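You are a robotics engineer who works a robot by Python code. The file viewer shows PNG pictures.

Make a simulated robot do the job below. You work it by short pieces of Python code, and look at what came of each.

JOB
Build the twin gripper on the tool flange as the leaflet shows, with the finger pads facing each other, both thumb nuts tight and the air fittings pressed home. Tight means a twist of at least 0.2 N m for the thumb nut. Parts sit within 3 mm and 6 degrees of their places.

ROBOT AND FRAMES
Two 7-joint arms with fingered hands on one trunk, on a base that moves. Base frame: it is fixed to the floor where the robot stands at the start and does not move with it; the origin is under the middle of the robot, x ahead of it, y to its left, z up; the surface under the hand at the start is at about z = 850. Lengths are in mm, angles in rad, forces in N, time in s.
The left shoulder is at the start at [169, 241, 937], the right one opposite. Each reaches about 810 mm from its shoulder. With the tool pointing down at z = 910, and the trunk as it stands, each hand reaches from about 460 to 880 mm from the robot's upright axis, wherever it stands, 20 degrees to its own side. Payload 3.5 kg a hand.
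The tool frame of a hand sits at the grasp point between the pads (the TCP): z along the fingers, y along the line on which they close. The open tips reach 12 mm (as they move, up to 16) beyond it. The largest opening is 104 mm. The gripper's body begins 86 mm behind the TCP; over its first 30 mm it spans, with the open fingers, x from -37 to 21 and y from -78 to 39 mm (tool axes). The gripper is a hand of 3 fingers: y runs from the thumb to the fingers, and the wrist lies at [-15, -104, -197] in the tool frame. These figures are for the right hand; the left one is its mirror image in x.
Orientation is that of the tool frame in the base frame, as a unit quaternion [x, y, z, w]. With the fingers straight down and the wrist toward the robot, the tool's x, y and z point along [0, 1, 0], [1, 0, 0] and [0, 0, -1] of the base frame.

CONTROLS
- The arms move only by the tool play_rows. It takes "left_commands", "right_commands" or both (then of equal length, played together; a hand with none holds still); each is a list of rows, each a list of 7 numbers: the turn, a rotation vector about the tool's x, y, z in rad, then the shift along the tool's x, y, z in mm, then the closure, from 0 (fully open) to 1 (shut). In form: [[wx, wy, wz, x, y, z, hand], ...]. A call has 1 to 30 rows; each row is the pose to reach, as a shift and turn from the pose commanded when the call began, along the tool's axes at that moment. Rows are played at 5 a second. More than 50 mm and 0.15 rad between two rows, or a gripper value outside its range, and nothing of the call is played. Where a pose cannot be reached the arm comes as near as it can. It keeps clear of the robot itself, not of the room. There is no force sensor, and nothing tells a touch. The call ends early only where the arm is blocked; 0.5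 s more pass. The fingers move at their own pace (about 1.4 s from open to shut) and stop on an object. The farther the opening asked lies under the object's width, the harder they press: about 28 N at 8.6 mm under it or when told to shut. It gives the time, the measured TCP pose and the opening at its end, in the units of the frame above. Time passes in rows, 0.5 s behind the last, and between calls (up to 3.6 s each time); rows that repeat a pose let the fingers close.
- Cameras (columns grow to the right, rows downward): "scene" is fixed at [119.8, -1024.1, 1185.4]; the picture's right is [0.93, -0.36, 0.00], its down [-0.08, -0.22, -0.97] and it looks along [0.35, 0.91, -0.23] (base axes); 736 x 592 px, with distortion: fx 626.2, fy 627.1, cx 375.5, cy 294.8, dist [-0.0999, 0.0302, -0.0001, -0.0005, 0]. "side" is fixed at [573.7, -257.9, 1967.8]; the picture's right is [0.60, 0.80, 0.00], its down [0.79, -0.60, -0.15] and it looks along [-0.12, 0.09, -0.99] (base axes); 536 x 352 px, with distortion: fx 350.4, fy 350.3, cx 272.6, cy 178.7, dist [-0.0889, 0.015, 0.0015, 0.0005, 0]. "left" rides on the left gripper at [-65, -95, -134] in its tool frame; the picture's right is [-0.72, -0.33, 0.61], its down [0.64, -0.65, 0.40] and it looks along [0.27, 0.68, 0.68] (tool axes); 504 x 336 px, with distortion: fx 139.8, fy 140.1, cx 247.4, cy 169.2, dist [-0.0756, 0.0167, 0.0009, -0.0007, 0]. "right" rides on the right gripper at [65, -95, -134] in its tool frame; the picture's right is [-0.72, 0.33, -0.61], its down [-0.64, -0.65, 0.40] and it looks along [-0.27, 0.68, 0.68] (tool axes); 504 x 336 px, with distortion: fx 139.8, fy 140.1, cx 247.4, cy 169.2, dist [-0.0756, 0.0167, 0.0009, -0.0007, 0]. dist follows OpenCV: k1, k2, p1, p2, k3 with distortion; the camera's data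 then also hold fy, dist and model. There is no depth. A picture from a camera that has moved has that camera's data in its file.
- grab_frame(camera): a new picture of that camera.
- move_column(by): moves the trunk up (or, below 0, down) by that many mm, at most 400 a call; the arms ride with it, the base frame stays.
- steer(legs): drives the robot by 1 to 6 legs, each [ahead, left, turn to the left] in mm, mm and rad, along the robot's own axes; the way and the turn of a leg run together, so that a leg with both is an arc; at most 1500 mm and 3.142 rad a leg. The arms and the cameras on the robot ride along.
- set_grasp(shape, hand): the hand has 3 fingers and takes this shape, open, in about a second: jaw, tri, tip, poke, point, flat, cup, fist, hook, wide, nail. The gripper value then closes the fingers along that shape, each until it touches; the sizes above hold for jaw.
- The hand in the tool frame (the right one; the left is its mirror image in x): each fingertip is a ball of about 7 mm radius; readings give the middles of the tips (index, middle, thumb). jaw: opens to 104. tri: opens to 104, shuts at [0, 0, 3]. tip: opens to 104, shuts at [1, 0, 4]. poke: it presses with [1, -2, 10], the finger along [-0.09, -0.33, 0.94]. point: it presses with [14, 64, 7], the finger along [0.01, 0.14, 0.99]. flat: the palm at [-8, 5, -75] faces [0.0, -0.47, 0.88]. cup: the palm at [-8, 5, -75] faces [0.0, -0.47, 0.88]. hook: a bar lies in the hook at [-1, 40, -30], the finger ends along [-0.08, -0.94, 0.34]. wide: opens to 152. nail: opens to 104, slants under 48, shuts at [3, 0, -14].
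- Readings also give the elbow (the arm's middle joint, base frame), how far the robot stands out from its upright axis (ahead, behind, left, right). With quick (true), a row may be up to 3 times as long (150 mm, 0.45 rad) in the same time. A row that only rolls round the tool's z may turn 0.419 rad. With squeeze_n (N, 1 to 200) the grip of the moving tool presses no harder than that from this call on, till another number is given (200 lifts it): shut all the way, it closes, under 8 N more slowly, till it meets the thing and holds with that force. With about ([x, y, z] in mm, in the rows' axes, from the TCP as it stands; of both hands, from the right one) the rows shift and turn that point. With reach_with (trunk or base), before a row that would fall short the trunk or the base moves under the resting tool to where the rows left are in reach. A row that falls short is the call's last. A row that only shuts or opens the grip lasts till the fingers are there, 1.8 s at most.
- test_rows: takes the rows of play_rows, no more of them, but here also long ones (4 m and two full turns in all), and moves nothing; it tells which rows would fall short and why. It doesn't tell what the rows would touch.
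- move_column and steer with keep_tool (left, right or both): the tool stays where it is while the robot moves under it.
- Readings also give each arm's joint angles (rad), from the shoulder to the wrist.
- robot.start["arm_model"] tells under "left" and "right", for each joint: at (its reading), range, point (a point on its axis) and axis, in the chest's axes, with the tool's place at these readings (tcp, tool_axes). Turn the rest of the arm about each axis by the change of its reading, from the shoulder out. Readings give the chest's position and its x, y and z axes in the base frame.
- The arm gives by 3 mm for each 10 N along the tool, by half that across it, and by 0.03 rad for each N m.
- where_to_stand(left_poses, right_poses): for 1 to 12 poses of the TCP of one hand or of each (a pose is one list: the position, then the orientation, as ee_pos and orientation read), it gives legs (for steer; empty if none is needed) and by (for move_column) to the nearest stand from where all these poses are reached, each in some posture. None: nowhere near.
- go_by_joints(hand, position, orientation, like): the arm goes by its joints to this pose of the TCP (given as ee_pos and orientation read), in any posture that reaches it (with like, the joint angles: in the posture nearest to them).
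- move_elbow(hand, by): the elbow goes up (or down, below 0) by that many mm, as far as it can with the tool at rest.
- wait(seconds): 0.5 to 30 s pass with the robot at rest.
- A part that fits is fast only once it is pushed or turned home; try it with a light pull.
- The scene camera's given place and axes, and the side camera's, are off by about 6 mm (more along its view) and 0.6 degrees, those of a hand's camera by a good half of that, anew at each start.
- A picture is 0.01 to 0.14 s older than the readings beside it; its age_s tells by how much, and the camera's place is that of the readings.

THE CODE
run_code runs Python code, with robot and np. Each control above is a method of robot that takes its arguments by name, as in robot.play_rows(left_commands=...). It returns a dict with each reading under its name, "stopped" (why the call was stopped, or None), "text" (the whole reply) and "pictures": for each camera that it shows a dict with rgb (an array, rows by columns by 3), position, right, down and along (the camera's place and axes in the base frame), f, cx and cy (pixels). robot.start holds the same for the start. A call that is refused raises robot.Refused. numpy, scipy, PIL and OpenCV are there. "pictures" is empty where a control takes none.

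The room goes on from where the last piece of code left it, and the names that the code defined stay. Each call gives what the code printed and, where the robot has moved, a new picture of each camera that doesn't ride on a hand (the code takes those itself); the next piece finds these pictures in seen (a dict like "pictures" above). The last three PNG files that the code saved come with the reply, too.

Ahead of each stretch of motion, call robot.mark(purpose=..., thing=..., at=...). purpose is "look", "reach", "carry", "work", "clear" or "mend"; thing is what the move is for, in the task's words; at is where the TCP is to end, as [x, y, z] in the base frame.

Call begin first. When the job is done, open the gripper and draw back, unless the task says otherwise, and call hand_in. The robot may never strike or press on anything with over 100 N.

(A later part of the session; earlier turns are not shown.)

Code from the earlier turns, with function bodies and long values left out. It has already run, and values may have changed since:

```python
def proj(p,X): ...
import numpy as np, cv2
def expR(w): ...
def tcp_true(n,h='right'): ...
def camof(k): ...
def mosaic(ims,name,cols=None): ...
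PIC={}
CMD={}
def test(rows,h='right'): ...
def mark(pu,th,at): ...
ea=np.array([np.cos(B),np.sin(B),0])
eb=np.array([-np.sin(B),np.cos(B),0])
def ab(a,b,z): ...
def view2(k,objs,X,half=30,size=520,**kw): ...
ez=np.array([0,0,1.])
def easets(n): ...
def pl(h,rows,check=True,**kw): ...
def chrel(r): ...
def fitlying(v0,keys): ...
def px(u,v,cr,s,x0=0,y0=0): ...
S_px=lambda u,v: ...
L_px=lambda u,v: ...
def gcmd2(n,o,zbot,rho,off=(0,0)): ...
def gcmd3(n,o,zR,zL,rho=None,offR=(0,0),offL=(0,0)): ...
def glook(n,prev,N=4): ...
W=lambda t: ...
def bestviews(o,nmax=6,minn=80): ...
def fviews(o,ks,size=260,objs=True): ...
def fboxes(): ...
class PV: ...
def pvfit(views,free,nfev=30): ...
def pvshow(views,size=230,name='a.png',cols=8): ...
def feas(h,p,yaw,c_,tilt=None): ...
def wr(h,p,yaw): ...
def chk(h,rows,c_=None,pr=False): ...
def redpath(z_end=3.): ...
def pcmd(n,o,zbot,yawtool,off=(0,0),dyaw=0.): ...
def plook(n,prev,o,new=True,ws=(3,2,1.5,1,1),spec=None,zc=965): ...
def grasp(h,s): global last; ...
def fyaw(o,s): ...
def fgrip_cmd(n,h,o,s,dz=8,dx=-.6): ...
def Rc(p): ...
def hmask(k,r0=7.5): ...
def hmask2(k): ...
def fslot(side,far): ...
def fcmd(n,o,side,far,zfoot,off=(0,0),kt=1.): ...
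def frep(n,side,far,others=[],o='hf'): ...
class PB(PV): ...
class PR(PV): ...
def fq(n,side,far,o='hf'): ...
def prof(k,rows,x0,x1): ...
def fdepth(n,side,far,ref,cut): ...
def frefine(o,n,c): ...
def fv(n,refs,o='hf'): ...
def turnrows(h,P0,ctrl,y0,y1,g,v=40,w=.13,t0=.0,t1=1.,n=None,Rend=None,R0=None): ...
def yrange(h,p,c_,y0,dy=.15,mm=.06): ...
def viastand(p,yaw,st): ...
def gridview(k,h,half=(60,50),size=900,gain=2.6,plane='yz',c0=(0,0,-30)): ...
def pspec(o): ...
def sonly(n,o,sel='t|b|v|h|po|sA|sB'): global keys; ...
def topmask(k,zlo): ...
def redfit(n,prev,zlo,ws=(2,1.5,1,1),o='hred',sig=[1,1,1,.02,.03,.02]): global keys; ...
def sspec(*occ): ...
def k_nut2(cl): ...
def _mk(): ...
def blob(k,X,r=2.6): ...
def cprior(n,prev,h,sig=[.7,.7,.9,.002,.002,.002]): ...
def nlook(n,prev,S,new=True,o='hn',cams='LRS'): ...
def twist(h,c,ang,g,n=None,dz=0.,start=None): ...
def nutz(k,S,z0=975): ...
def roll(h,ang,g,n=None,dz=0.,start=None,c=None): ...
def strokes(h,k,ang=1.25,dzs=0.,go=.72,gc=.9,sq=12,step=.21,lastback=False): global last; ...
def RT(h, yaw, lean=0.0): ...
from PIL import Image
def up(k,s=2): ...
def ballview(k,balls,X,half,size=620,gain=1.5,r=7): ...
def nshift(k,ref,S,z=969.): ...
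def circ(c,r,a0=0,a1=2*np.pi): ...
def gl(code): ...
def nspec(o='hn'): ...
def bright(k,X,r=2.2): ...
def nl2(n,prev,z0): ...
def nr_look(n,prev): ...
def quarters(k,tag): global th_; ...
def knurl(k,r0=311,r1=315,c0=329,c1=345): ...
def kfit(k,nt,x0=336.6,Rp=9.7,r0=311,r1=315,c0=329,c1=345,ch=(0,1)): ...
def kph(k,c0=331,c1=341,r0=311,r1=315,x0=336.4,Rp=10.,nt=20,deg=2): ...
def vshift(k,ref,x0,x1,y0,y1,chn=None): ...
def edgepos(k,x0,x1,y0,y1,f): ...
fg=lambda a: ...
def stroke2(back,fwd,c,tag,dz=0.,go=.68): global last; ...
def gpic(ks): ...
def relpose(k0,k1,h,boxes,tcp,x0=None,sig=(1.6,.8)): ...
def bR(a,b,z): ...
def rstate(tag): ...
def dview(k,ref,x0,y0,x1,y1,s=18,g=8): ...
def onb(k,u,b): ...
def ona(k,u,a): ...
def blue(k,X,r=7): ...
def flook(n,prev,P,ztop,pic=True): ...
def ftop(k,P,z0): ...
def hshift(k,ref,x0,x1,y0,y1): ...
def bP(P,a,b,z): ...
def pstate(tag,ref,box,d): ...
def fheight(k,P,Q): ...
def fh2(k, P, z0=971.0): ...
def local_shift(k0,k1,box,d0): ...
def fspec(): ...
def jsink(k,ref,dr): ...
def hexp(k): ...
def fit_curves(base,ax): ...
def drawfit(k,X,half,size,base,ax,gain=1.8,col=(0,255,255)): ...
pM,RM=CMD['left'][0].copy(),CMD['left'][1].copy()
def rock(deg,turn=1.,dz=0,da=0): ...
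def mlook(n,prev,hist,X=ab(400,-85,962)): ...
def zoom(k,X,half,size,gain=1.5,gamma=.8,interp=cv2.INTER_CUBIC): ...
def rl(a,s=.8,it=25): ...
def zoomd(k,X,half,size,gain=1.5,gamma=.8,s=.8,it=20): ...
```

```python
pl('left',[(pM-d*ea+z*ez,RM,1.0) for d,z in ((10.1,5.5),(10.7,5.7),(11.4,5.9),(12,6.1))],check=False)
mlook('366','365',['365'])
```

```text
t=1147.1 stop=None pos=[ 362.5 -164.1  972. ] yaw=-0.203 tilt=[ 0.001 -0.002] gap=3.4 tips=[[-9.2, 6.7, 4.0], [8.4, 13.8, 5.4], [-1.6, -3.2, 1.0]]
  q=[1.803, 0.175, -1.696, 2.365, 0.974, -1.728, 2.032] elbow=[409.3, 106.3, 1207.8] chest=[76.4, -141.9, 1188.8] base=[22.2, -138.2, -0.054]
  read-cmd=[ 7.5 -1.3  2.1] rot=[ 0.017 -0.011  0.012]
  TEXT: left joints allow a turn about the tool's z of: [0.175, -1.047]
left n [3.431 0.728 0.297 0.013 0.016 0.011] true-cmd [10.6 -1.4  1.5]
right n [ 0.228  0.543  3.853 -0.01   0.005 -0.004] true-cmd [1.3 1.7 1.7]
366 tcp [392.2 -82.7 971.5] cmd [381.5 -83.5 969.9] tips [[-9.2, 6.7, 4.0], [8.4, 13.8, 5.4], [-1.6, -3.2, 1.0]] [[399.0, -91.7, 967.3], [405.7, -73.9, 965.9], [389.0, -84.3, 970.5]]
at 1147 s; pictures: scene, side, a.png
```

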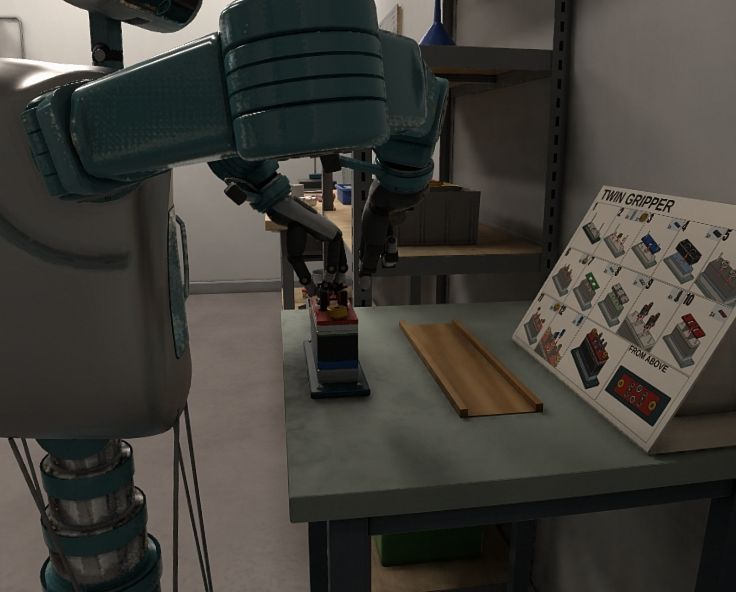

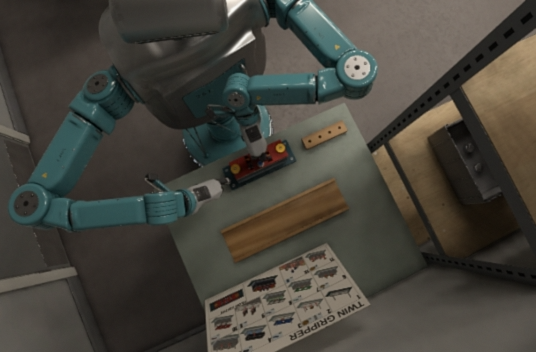

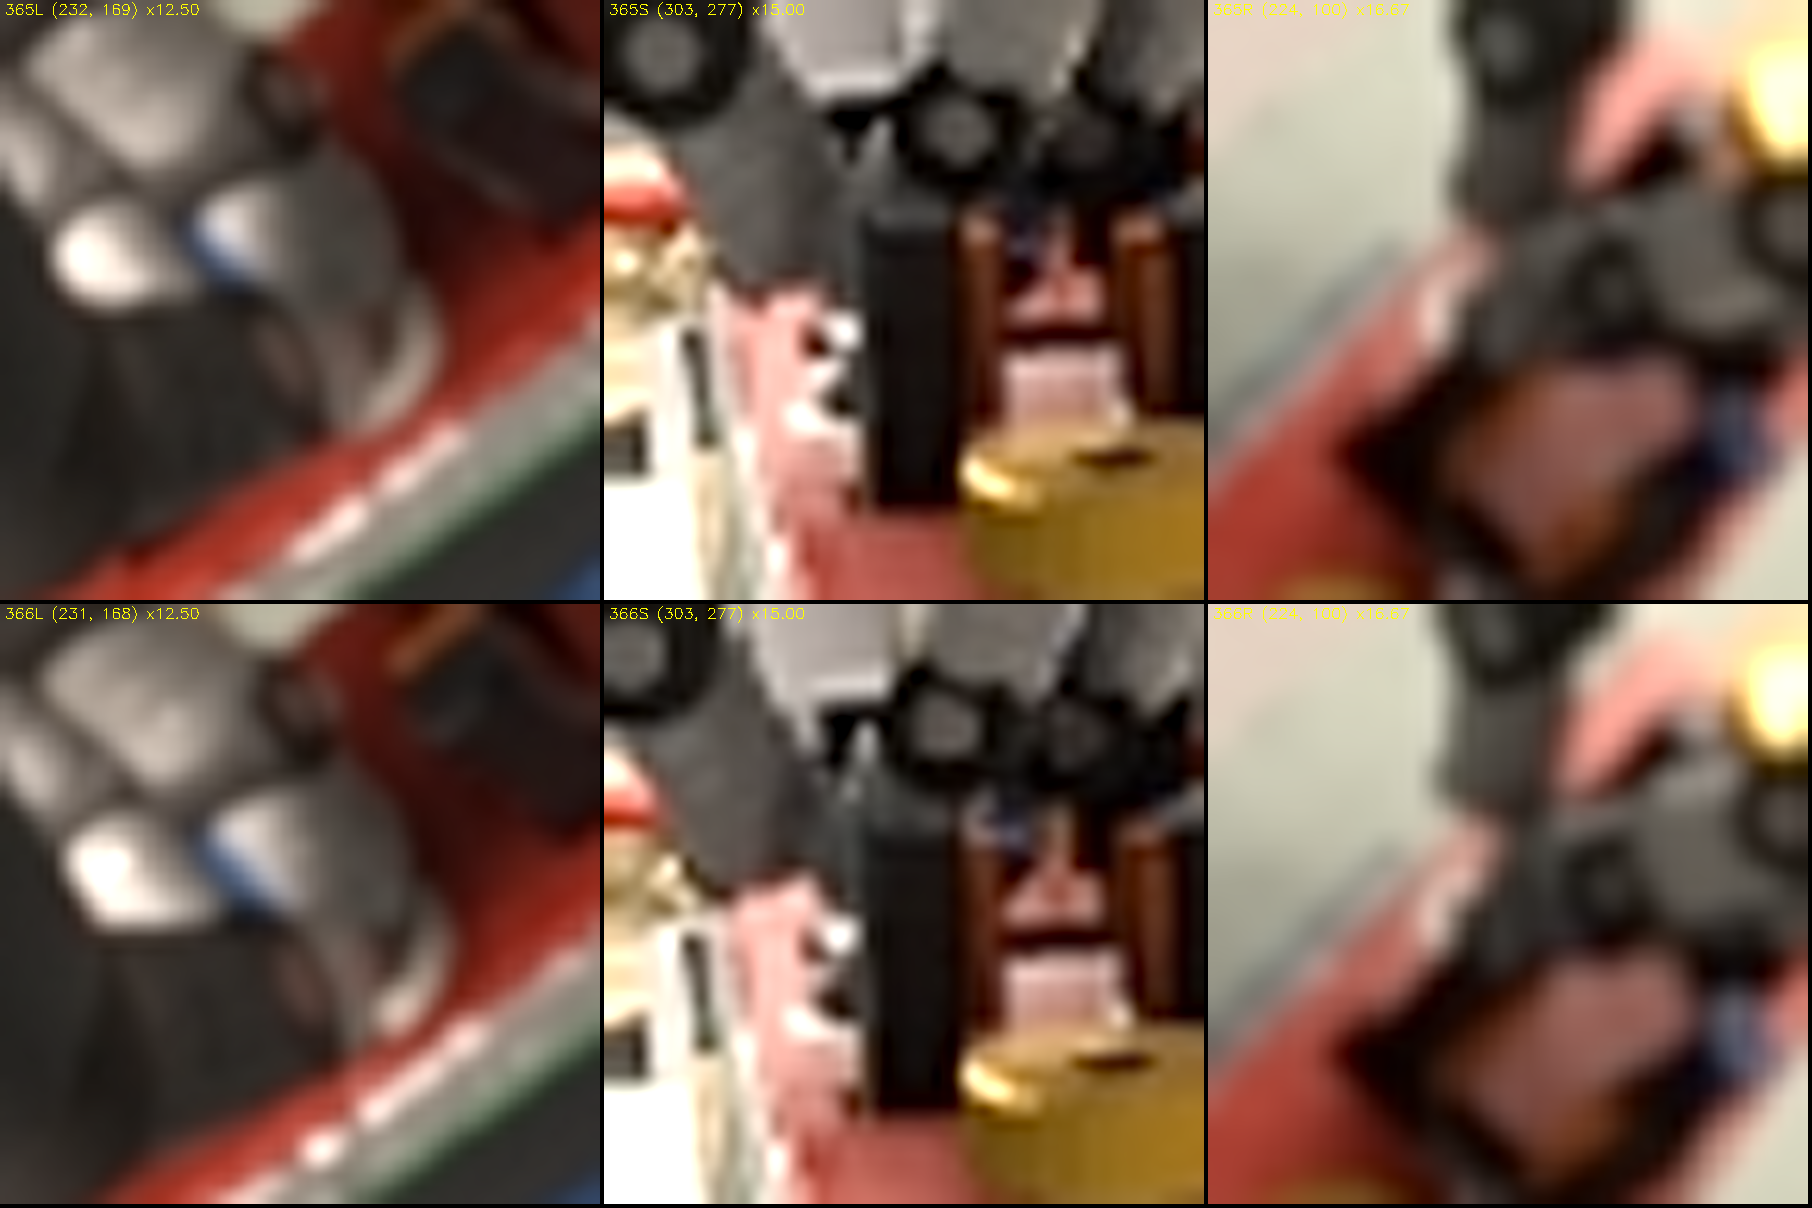

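```python
def gridS(k,a0,a1,z0,z1,b=-85.4,ppm=22,gain=1.5,gamma=.7,grid=True):
    A,Z=np.meshgrid(np.arange(a0,a1,1/ppm),np.arange(z1,z0,-1/ppm))
    X=ab(0,b,0)+A.reshape(-1,1)*ea+Z.reshape(-1,1)*ez
    uv=proj(camof(k),X).reshape(A.shape+(2,)).astype(np.float32)
    im=cv2.remap(PIC[k]['f32'].astype(np.float32),uv[...,0],uv[...,1],cv2.INTER_CUBIC)
    im=(np.clip(im/255*gain,0,1)**gamma*255).astype(np.uint8).copy()
    if grid:
        for a in range(int(np.ceil(a0/5))*5,int(a1),5):
            for z in range(int(np.ceil(z0/5))*5,int(z1),5):
                cv2.circle(im,(int((a-a0)*ppm),int((z1-z)*ppm)),2,(0,255,0),-1)
            cv2.putText(im,str(a),(int((a-a0)*ppm)-12,im.shape[0]-4),0,.4,(0,255,0),1)
        for z in range(int(np.ceil(z0/5))*5,int(z1),5): cv2.putText(im,str(z),(2,int((z1-z)*ppm)+4),0,.4,(0,255,0),1)
    cv2.putText(im,k,(40,14),0,.5,(255,255,0),1)
    return im
mosaic([gridS(k+'S',384,418,945,979,ppm=14,gain=1.35,gamma=.6) for k in ('354','355','356','359','361','362','363','364','365','366')],'a.png',4)
```

```text
at 1147 s; pictures: a.png
```

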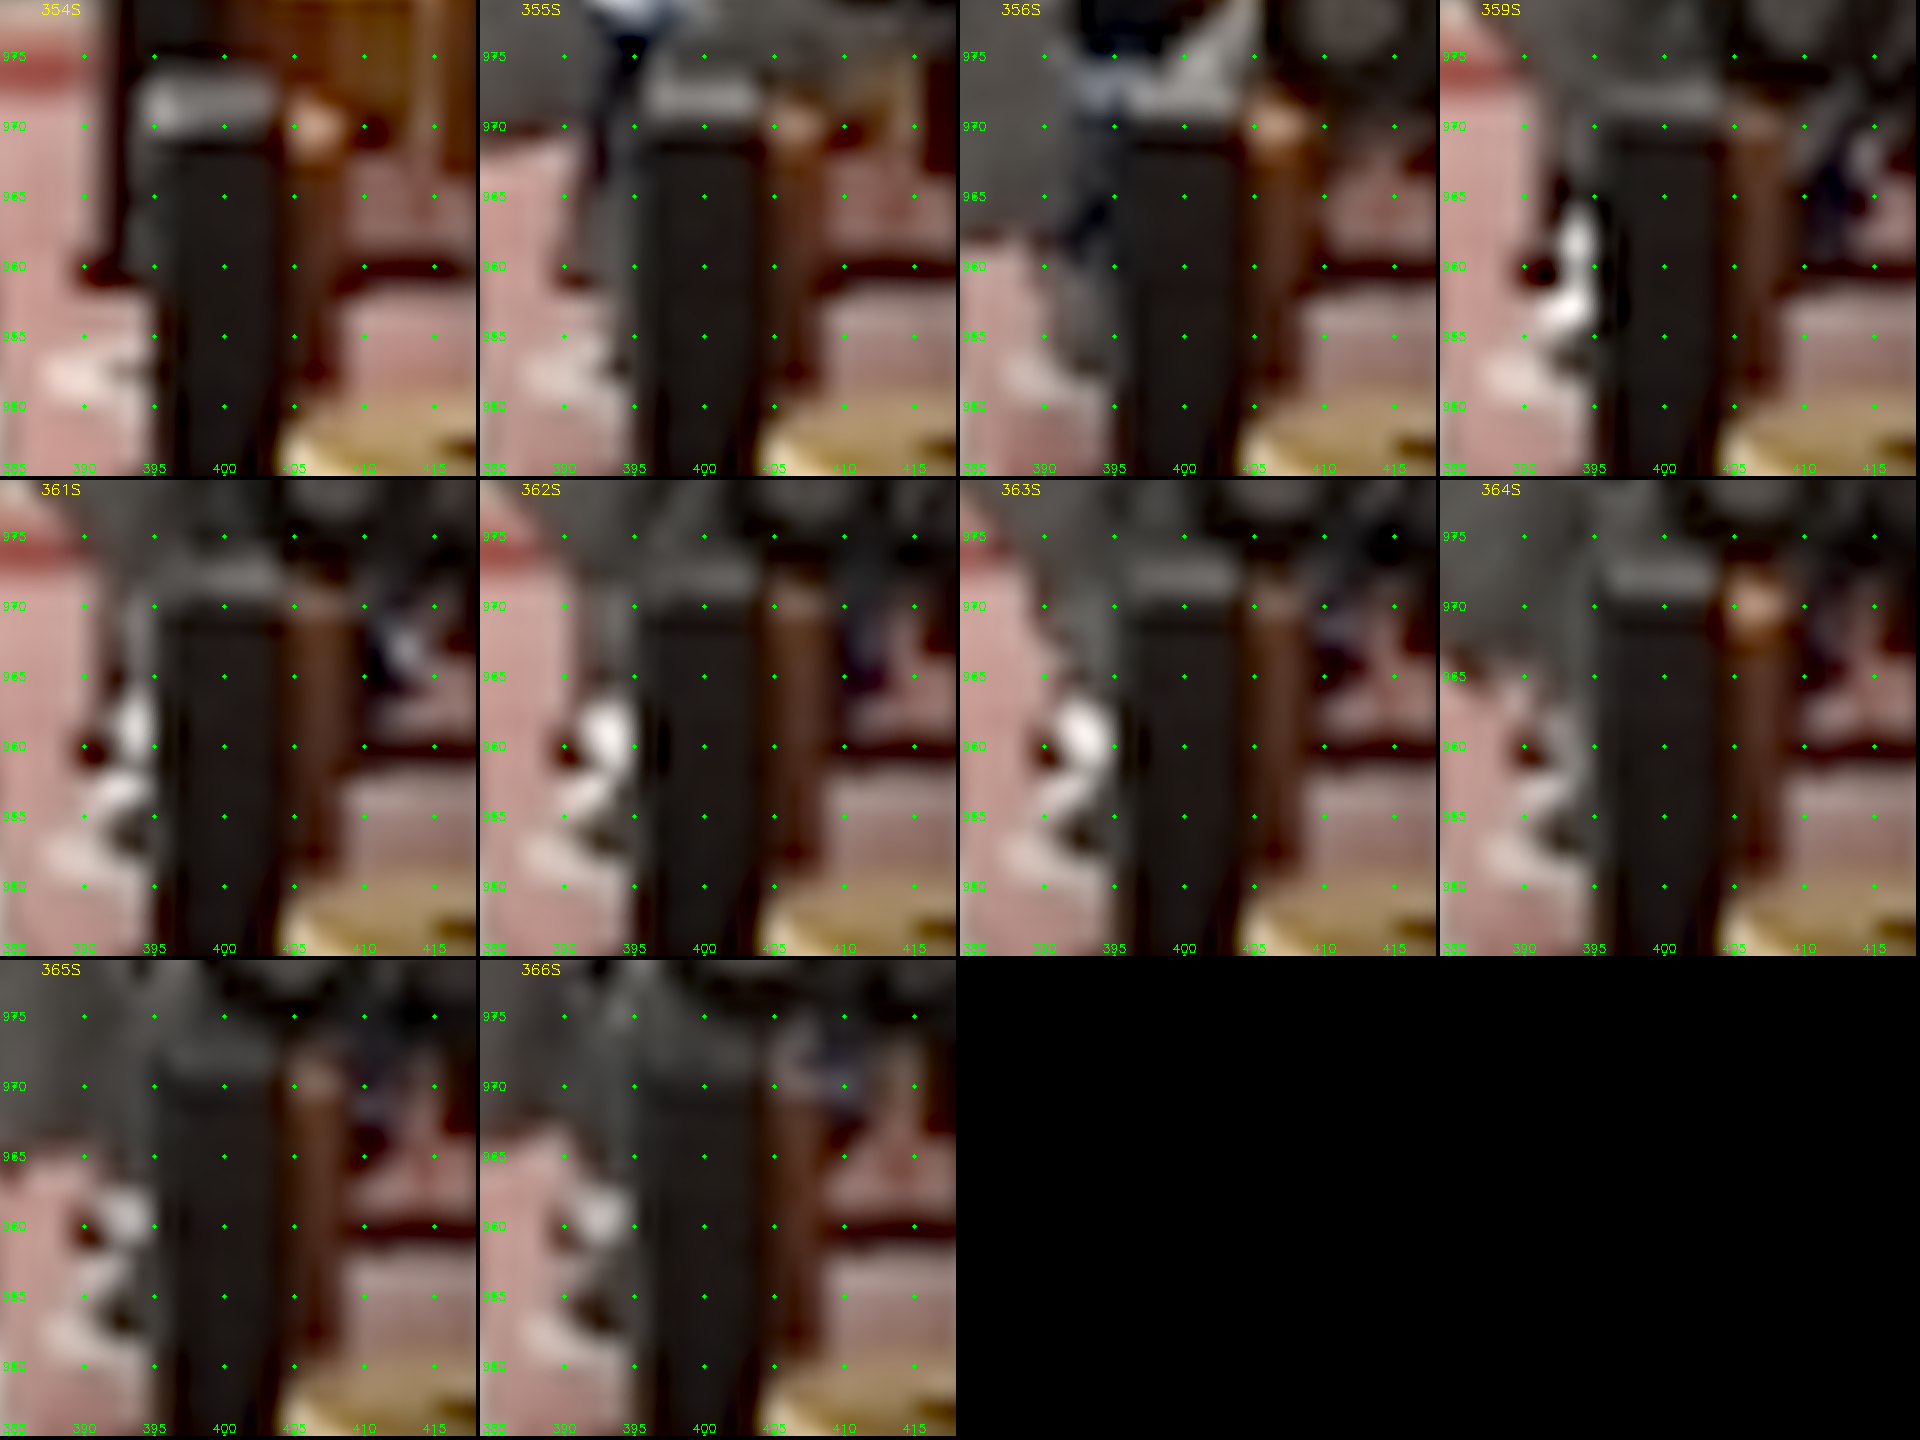

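```python
p0,R0=CMD['left']
def tilt(deg): return expR(np.radians(deg)*eb)@RM      # positive: fingertips toward the robot
print('check sign',(tilt(-5)[:,2]@ea))
rows=[(p0+f*(8.2*ea-3.3*ez),tilt(-5*f),1.0) for f in easets(9)]
print(test(rows,'left'))
for d in (6,7,8,10): print(d,test([(p0+8.2*ea-3.3*ez,tilt(-d),1.0)],'left'))
print(test([(p0+8.2*ea-3.3*ez,tilt(-5),1.0),(p0+2*ea-6*ez,tilt(-5),1.0)],'left'))
```

```text
check sign 0.08165885697068827
True
6 True
TEST: left hand would fall short: row 1 (row 1: the arm would meet the robot's body; short by 3.0 mm and 0.052 rad; the last pose is in reach with the trunk moved by -50.0 mm; with reach_with the robot looks for a place from which the rows are in reach)
7 False
TEST: left hand would fall short: row 1 (row 1: the arm would meet the robot's body; short by 4.0 mm and 0.07 rad; the last pose is in reach with the trunk moved by -100.0 mm; with reach_with the robot looks for a place from which the rows are in reach)
8 False
TEST: left hand would fall short: row 1 (row 1: the arm would meet the robot's body; short by 5.0 mm and 0.105 rad; the last pose is in reach with the trunk moved by -100.0 mm; with reach_with the robot looks for a place from which the rows are in reach)
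10 False
TEST: left hand would fall short: row 2 (row 2: the arm would meet the robot's body; short by 7.0 mm and 0.0 rad; the last pose is in reach with the trunk moved by -50.0 mm; with reach_with the robot looks for a place from which the rows are in reach)
False
at 1147 s; pictures: scene, side
```

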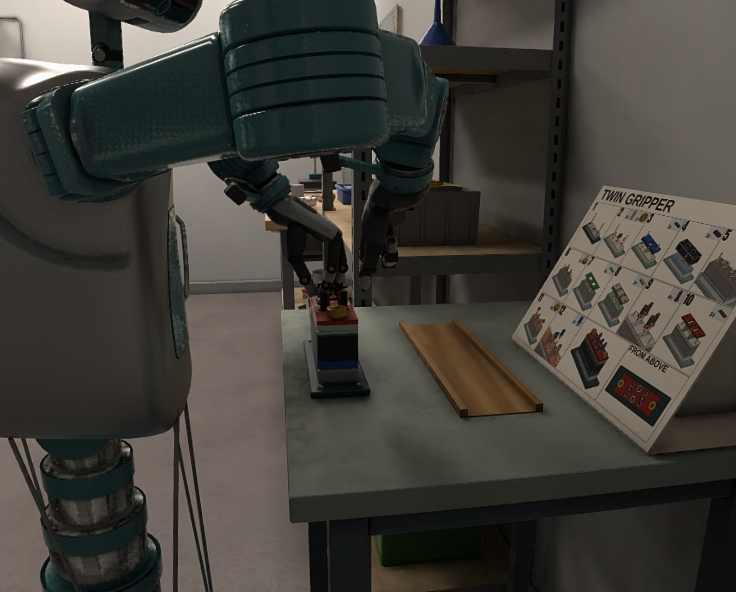

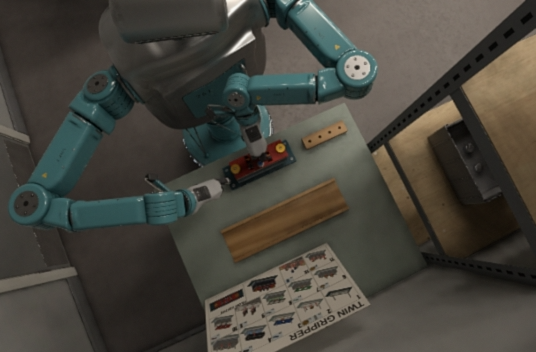

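```python
pl('left',rows,check=False,squeeze_n=6)
mlook('367','366',['366'])
Image.fromarray(np.concatenate([gridS(k+'S',380,418,945,985,ppm=16,gain=1.35,gamma=.6) for k in ('356','366','367')],1)).save('b.png')
```

```text
t=1149.1 stop=None pos=[ 365.4 -166.5  969.6] yaw=-0.210 tilt=[ 0.076 -0.018] gap=3.8 tips=[[-8.9, 4.2, 3.1], [9.2, 10.6, 4.6], [-1.0, -4.8, 0.6]]
  q=[1.801, 0.155, -1.744, 2.388, 0.88, -1.756, 2.07] elbow=[409.8, 99.8, 1205.2] chest=[74.6, -143.3, 1188.1] base=[22.1, -138.2, -0.054]
  read-cmd=[ 2.4 -2.   3. ] rot=[ 0.018 -0.001  0.006]
  TEXT: left joints allow a turn about the tool's z of: [0.0, 0.0]
left n [ 5.464  0.976 -0.816  0.012  0.015  0.013] true-cmd [ 7.6 -1.1  1.3]
right n [ 0.684  0.316  3.911 -0.011  0.006 -0.004] true-cmd [0.8 1.9 1.5]
367 tcp [397.4 -83.  967.9] cmd [389.7 -83.5 966.6] tips [[-8.9, 4.2, 3.1], [9.2, 10.6, 4.6], [-1.0, -4.8, 0.6]] [[401.9, -91.8, 965.0], [408.1, -73.6, 964.1], [392.6, -84.1, 967.0]]
at 1149 s; pictures: scene, side, a.png, b.png
```

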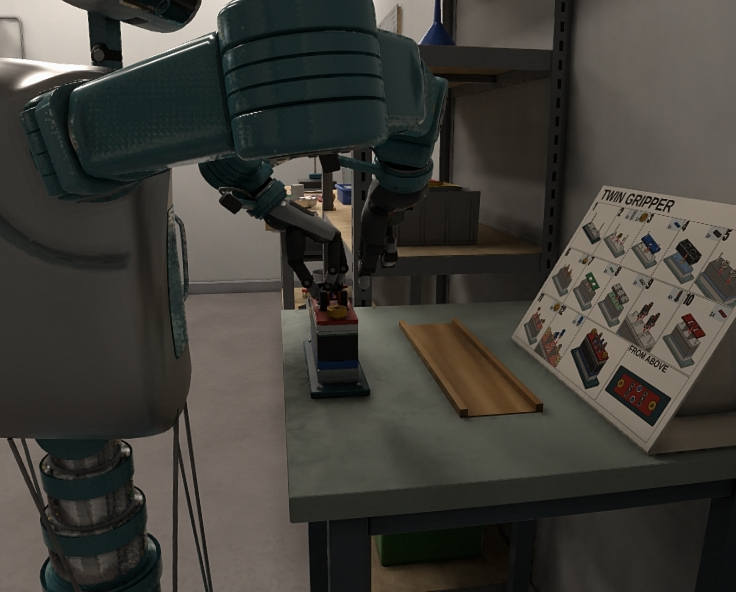

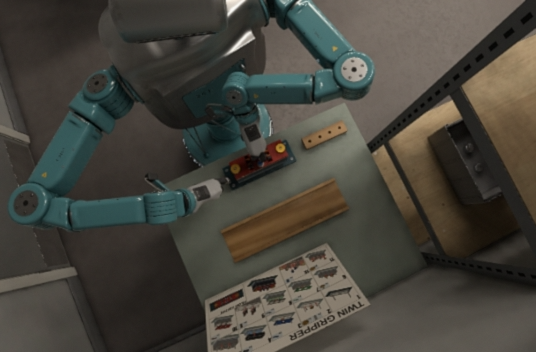

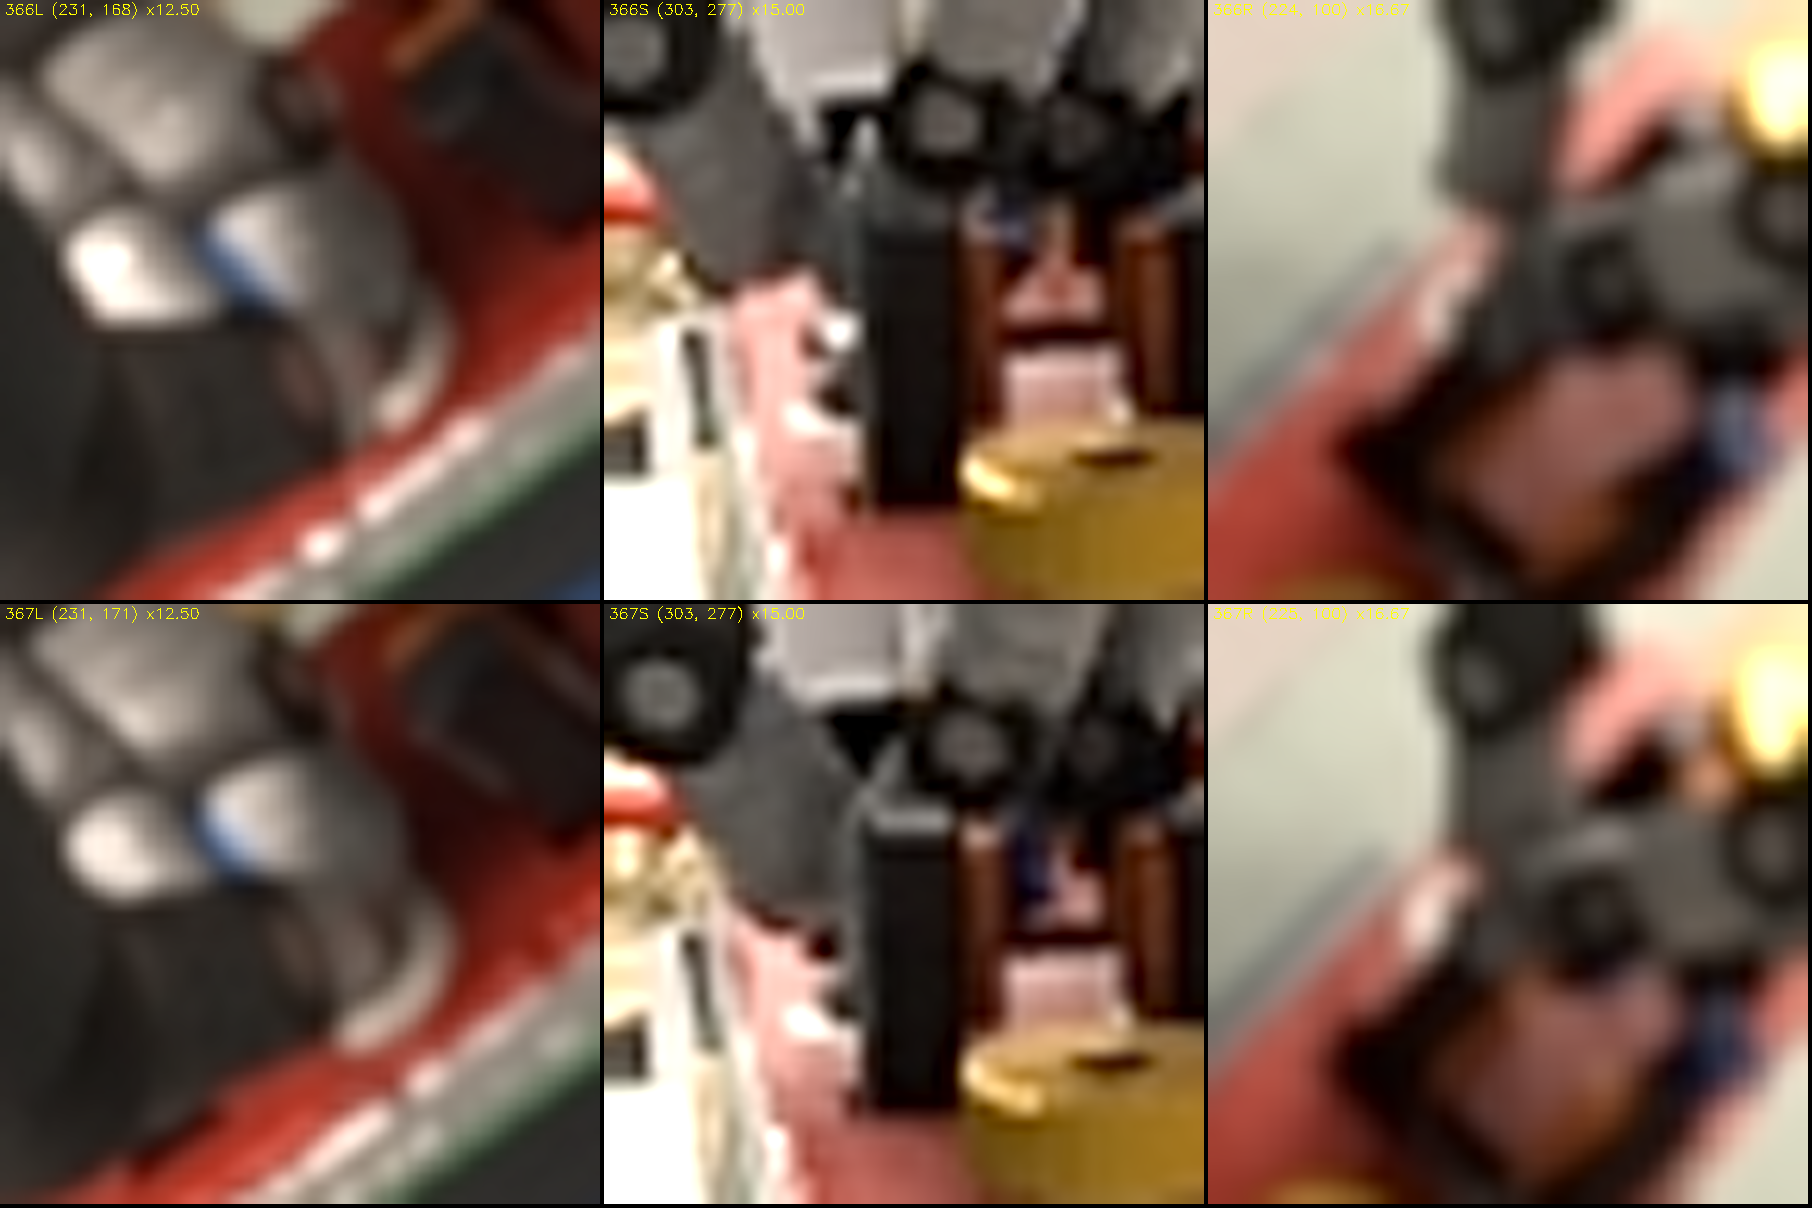

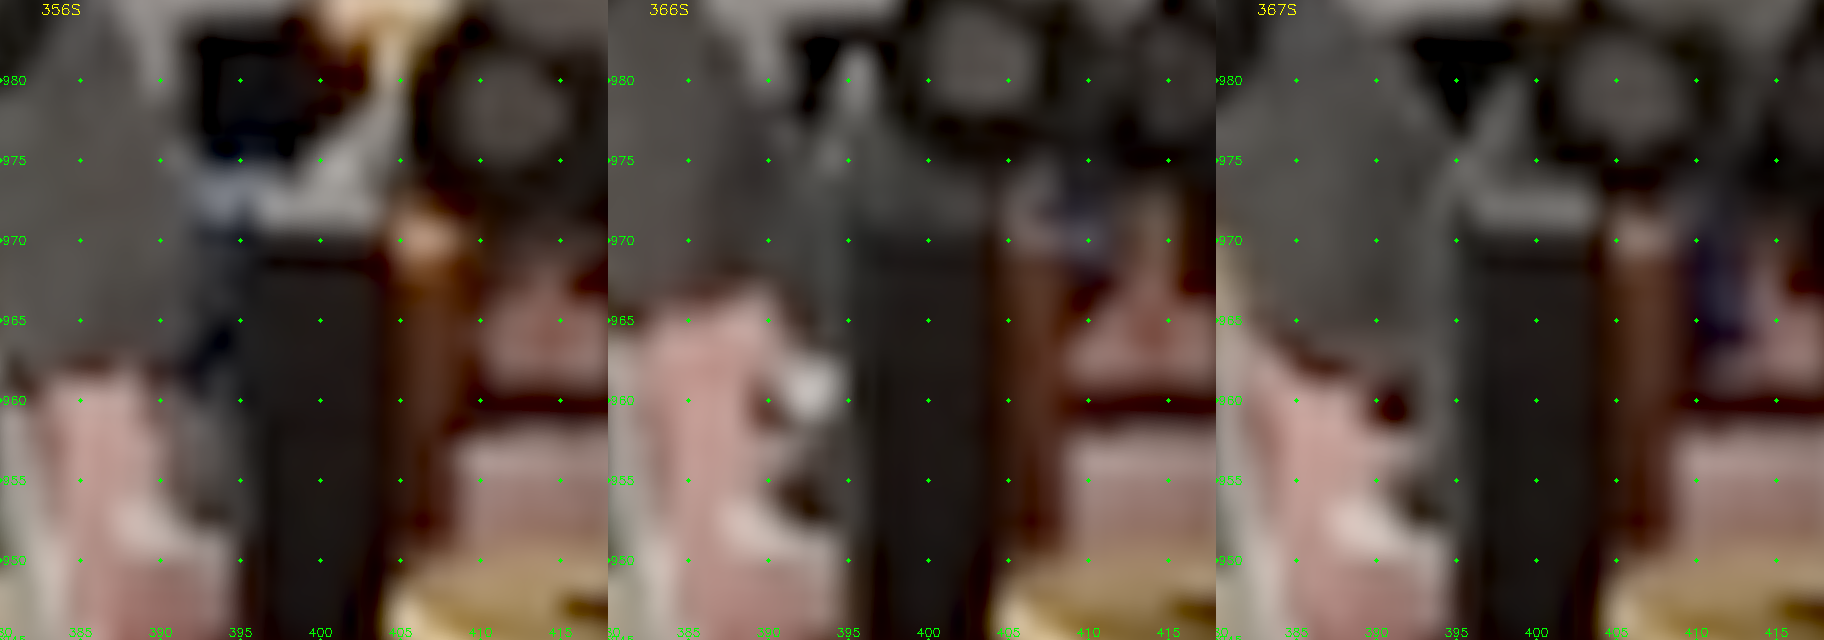

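```python
p0,R0=CMD['left']
mark('mend','second air fitting',tcp_true('367','left')[0]+6*ez)
rows=[(p0+da*ea+db*eb+dz*ez,tilt(t),1.0) for da,db,dz,t in ((0,.7,.7,-5),(0,1.5,1.6,-4.7),(0,2.2,2.6,-4.4),(0,2.5,3.8,-4),(0,2.5,5.2,-4),(0,2.5,6.6,-4),(0,2.5,8,-4),(0,2.5,9,-4))]
pl('left',rows,squeeze_n=3)
mlook('368','367',['367'])
Image.fromarray(np.concatenate([gridS(k+'S',380,418,945,985,ppm=16,gain=1.35,gamma=.6) for k in ('366','367','368')],1)).save('b.png')
```

```text
t=1150.8 stop=None pos=[ 365.7 -163.9  972.9] yaw=-0.210 tilt=[ 0.057 -0.016] gap=3.8 tips=[[-8.6, 5.8, 4.1], [9.5, 7.1, 2.8], [-0.3, -6.1, 2.0]]
  q=[1.806, 0.171, -1.723, 2.393, 0.911, -1.751, 2.054] elbow=[409.4, 105.3, 1208.6] chest=[74.8, -143.3, 1188.1] base=[22.2, -138.1, -0.054]
  read-cmd=[ 2.2 -1.8 -2.7] rot=[0.017 0.002 0.006]
  TEXT: left joints allow a turn about the tool's z of: [0.175, -1.047]
left n [ 4.386 -0.512  2.464  0.015  0.029 -0.001] true-cmd [ 6.3 -2.4 -0.6]
right n [ 0.58   0.588  3.887 -0.011  0.006 -0.004] true-cmd [0.9 1.8 1.6]
368 tcp [396.3 -82.1 975.1] cmd [389.7 -81.  975.6] tips [[-8.6, 5.8, 4.1], [9.5, 7.1, 2.8], [-0.3, -6.1, 2.0]] [[402.3, -90.6, 971.1], [403.5, -72.5, 972.5], [390.3, -82.4, 972.9]]
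at 1151 s; pictures: scene, side, a.png, b.png
```

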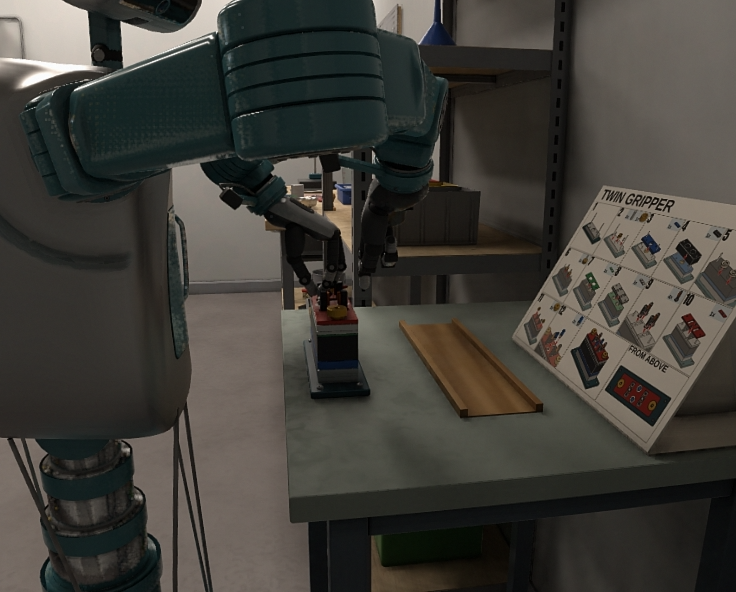

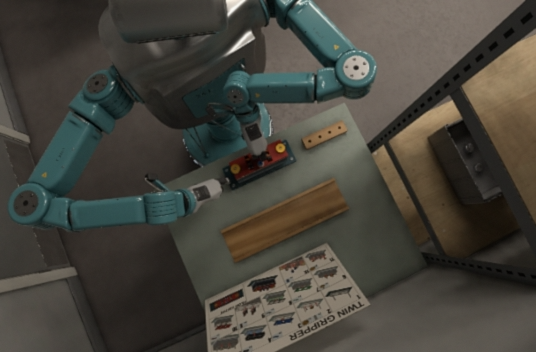

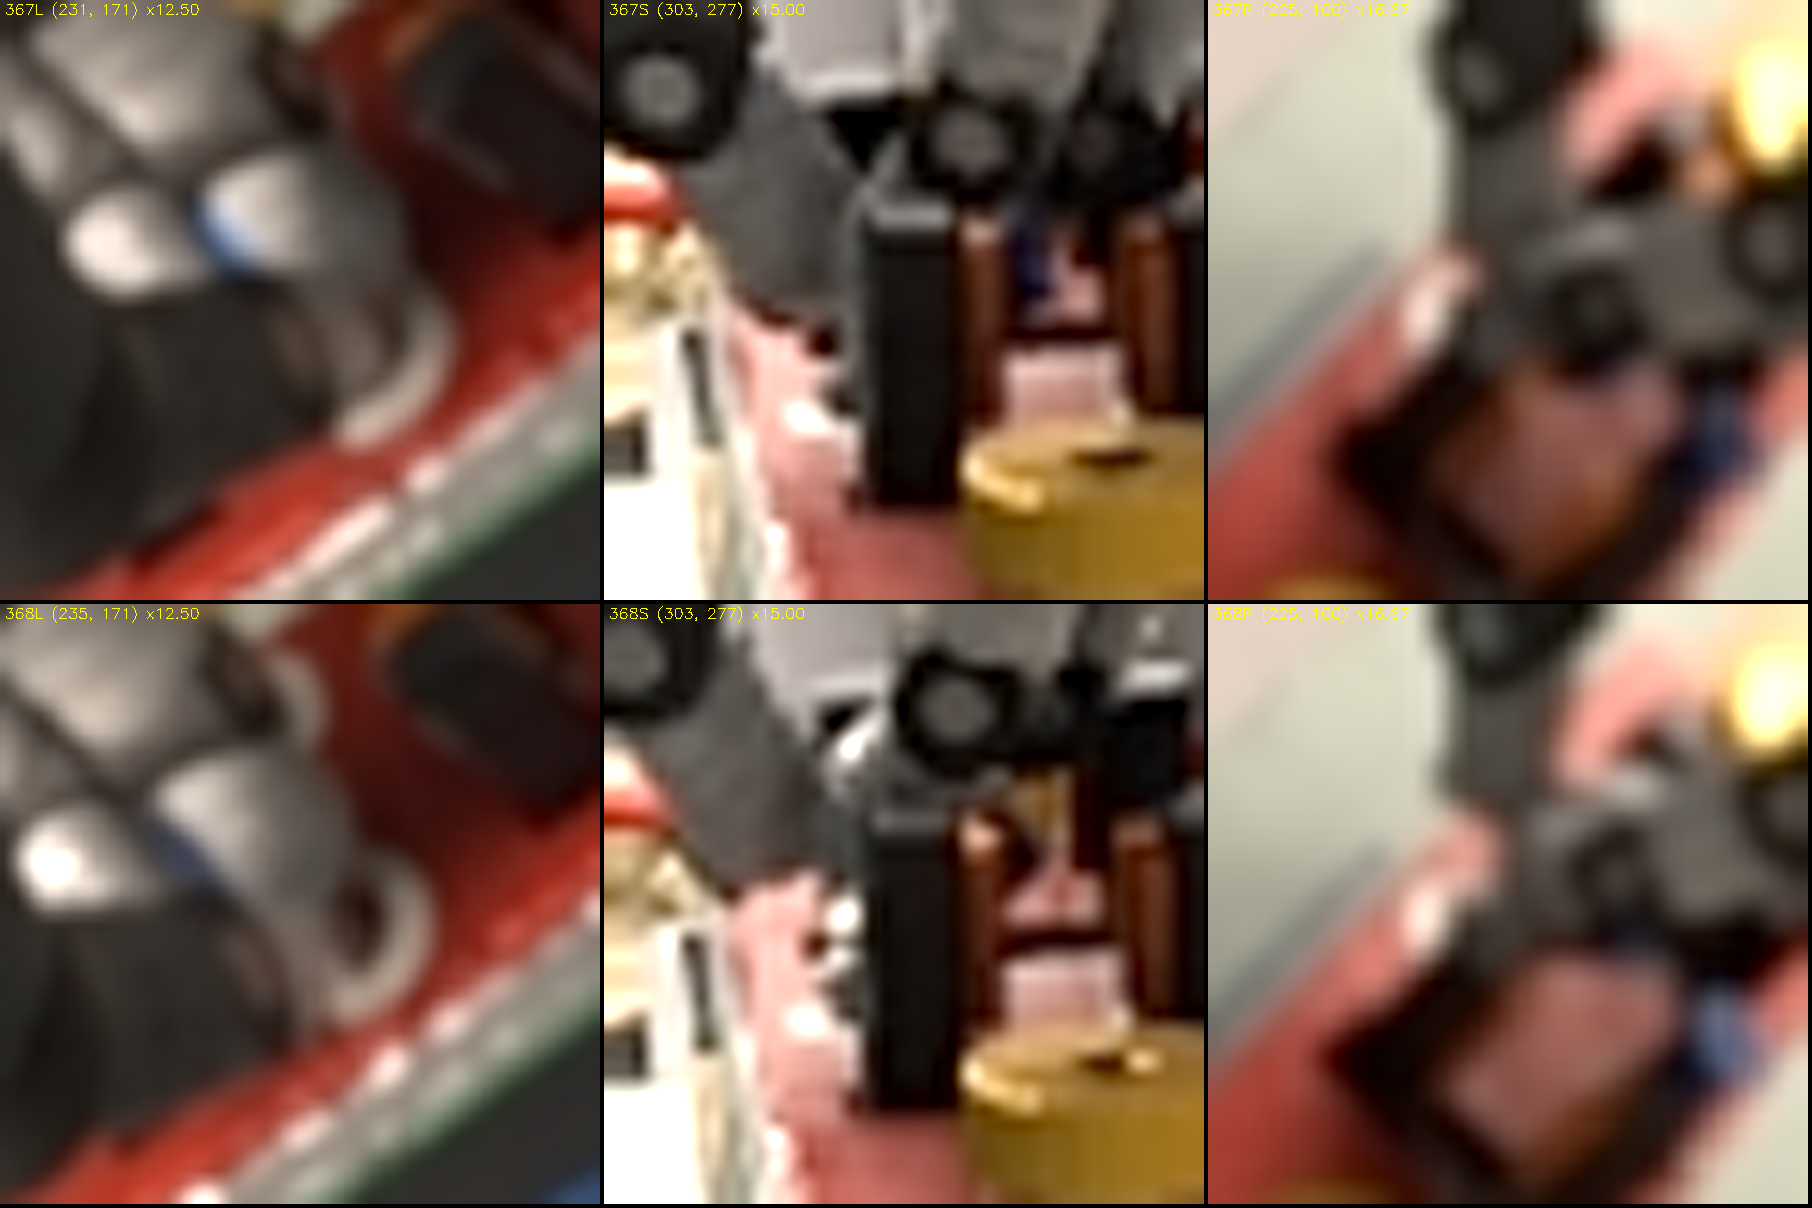

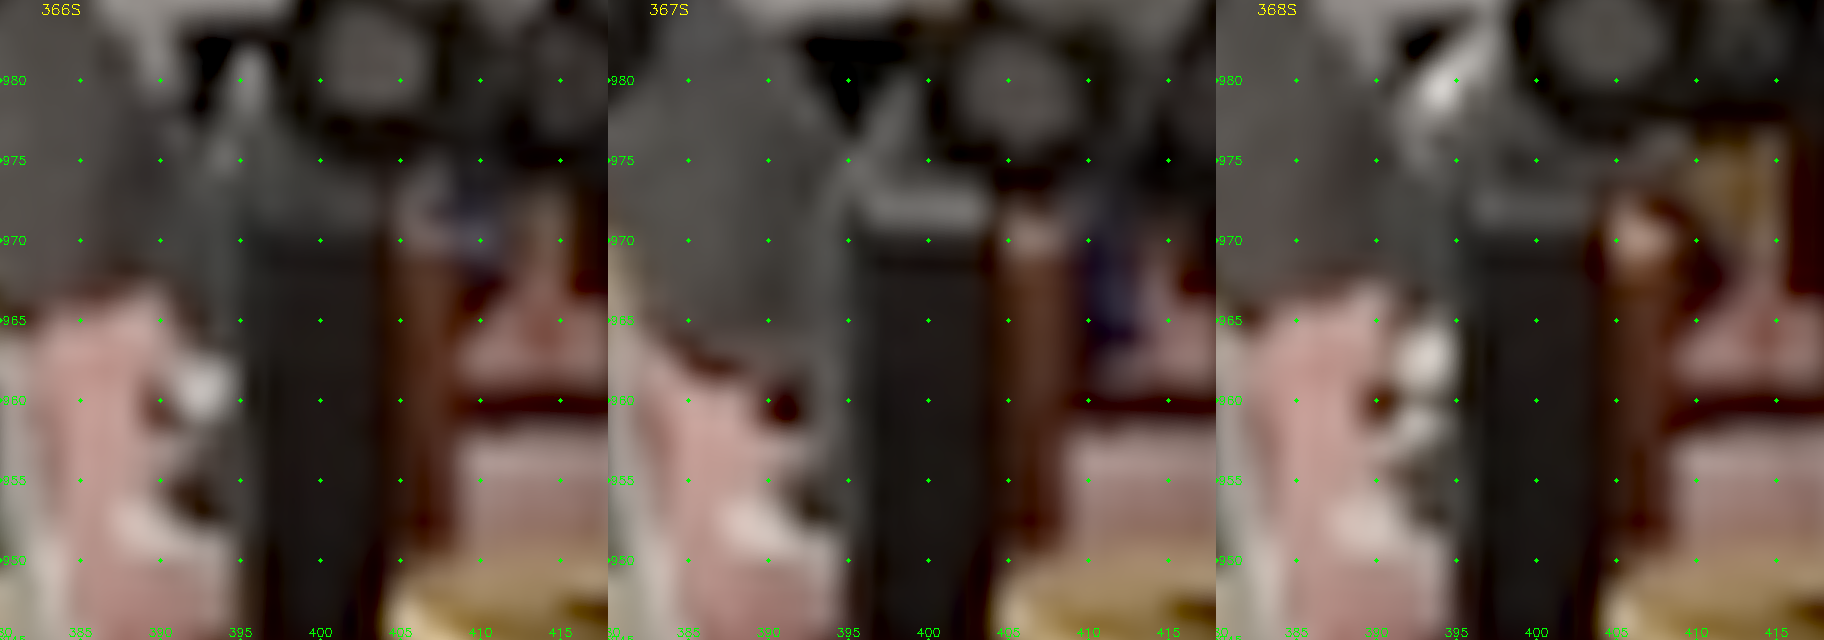

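```python
def drawm(k,X,half,size,sb,th,ph,gain=1.8,decon=False,balls=True):
    t,p=np.radians(th),np.radians(ph); ax=np.tan(t)*ea+np.tan(p)*eb+ez; ax/=np.linalg.norm(ax)
    im=drawfit(k,X,half,size,sb+5*ax,ax,gain)
    return im
ims=[]
sbc=lambda b: ab(394.3,b,953.6)
for c,hh,g in (('L',18,1.7),('S',16,2.0),('R',16,1.9)):
    ims.append(view2('368'+c,[],ab(400,-84,962),half=hh,size=480,lines=True,gain=g))
    for b,ph in ((-85.4,0),(-83,5),(-81,0)):
        ims.append(drawm('368'+c,ab(400,-84,962),hh,480,sbc(b),40,ph,g))
mosaic(ims,'a.png',4)
mosaic([zoomd(k+'L',ab(400,-84,962),18,640,1.7,.7,1.0) for k in ('366','367','368')]+[zoomd(k+'R',ab(400,-84,962),16,640,2.2,.7,1.0) for k in ('366','367','368')],'b.png',3)
```

```text
at 1151 s; pictures: a.png, b.png
```

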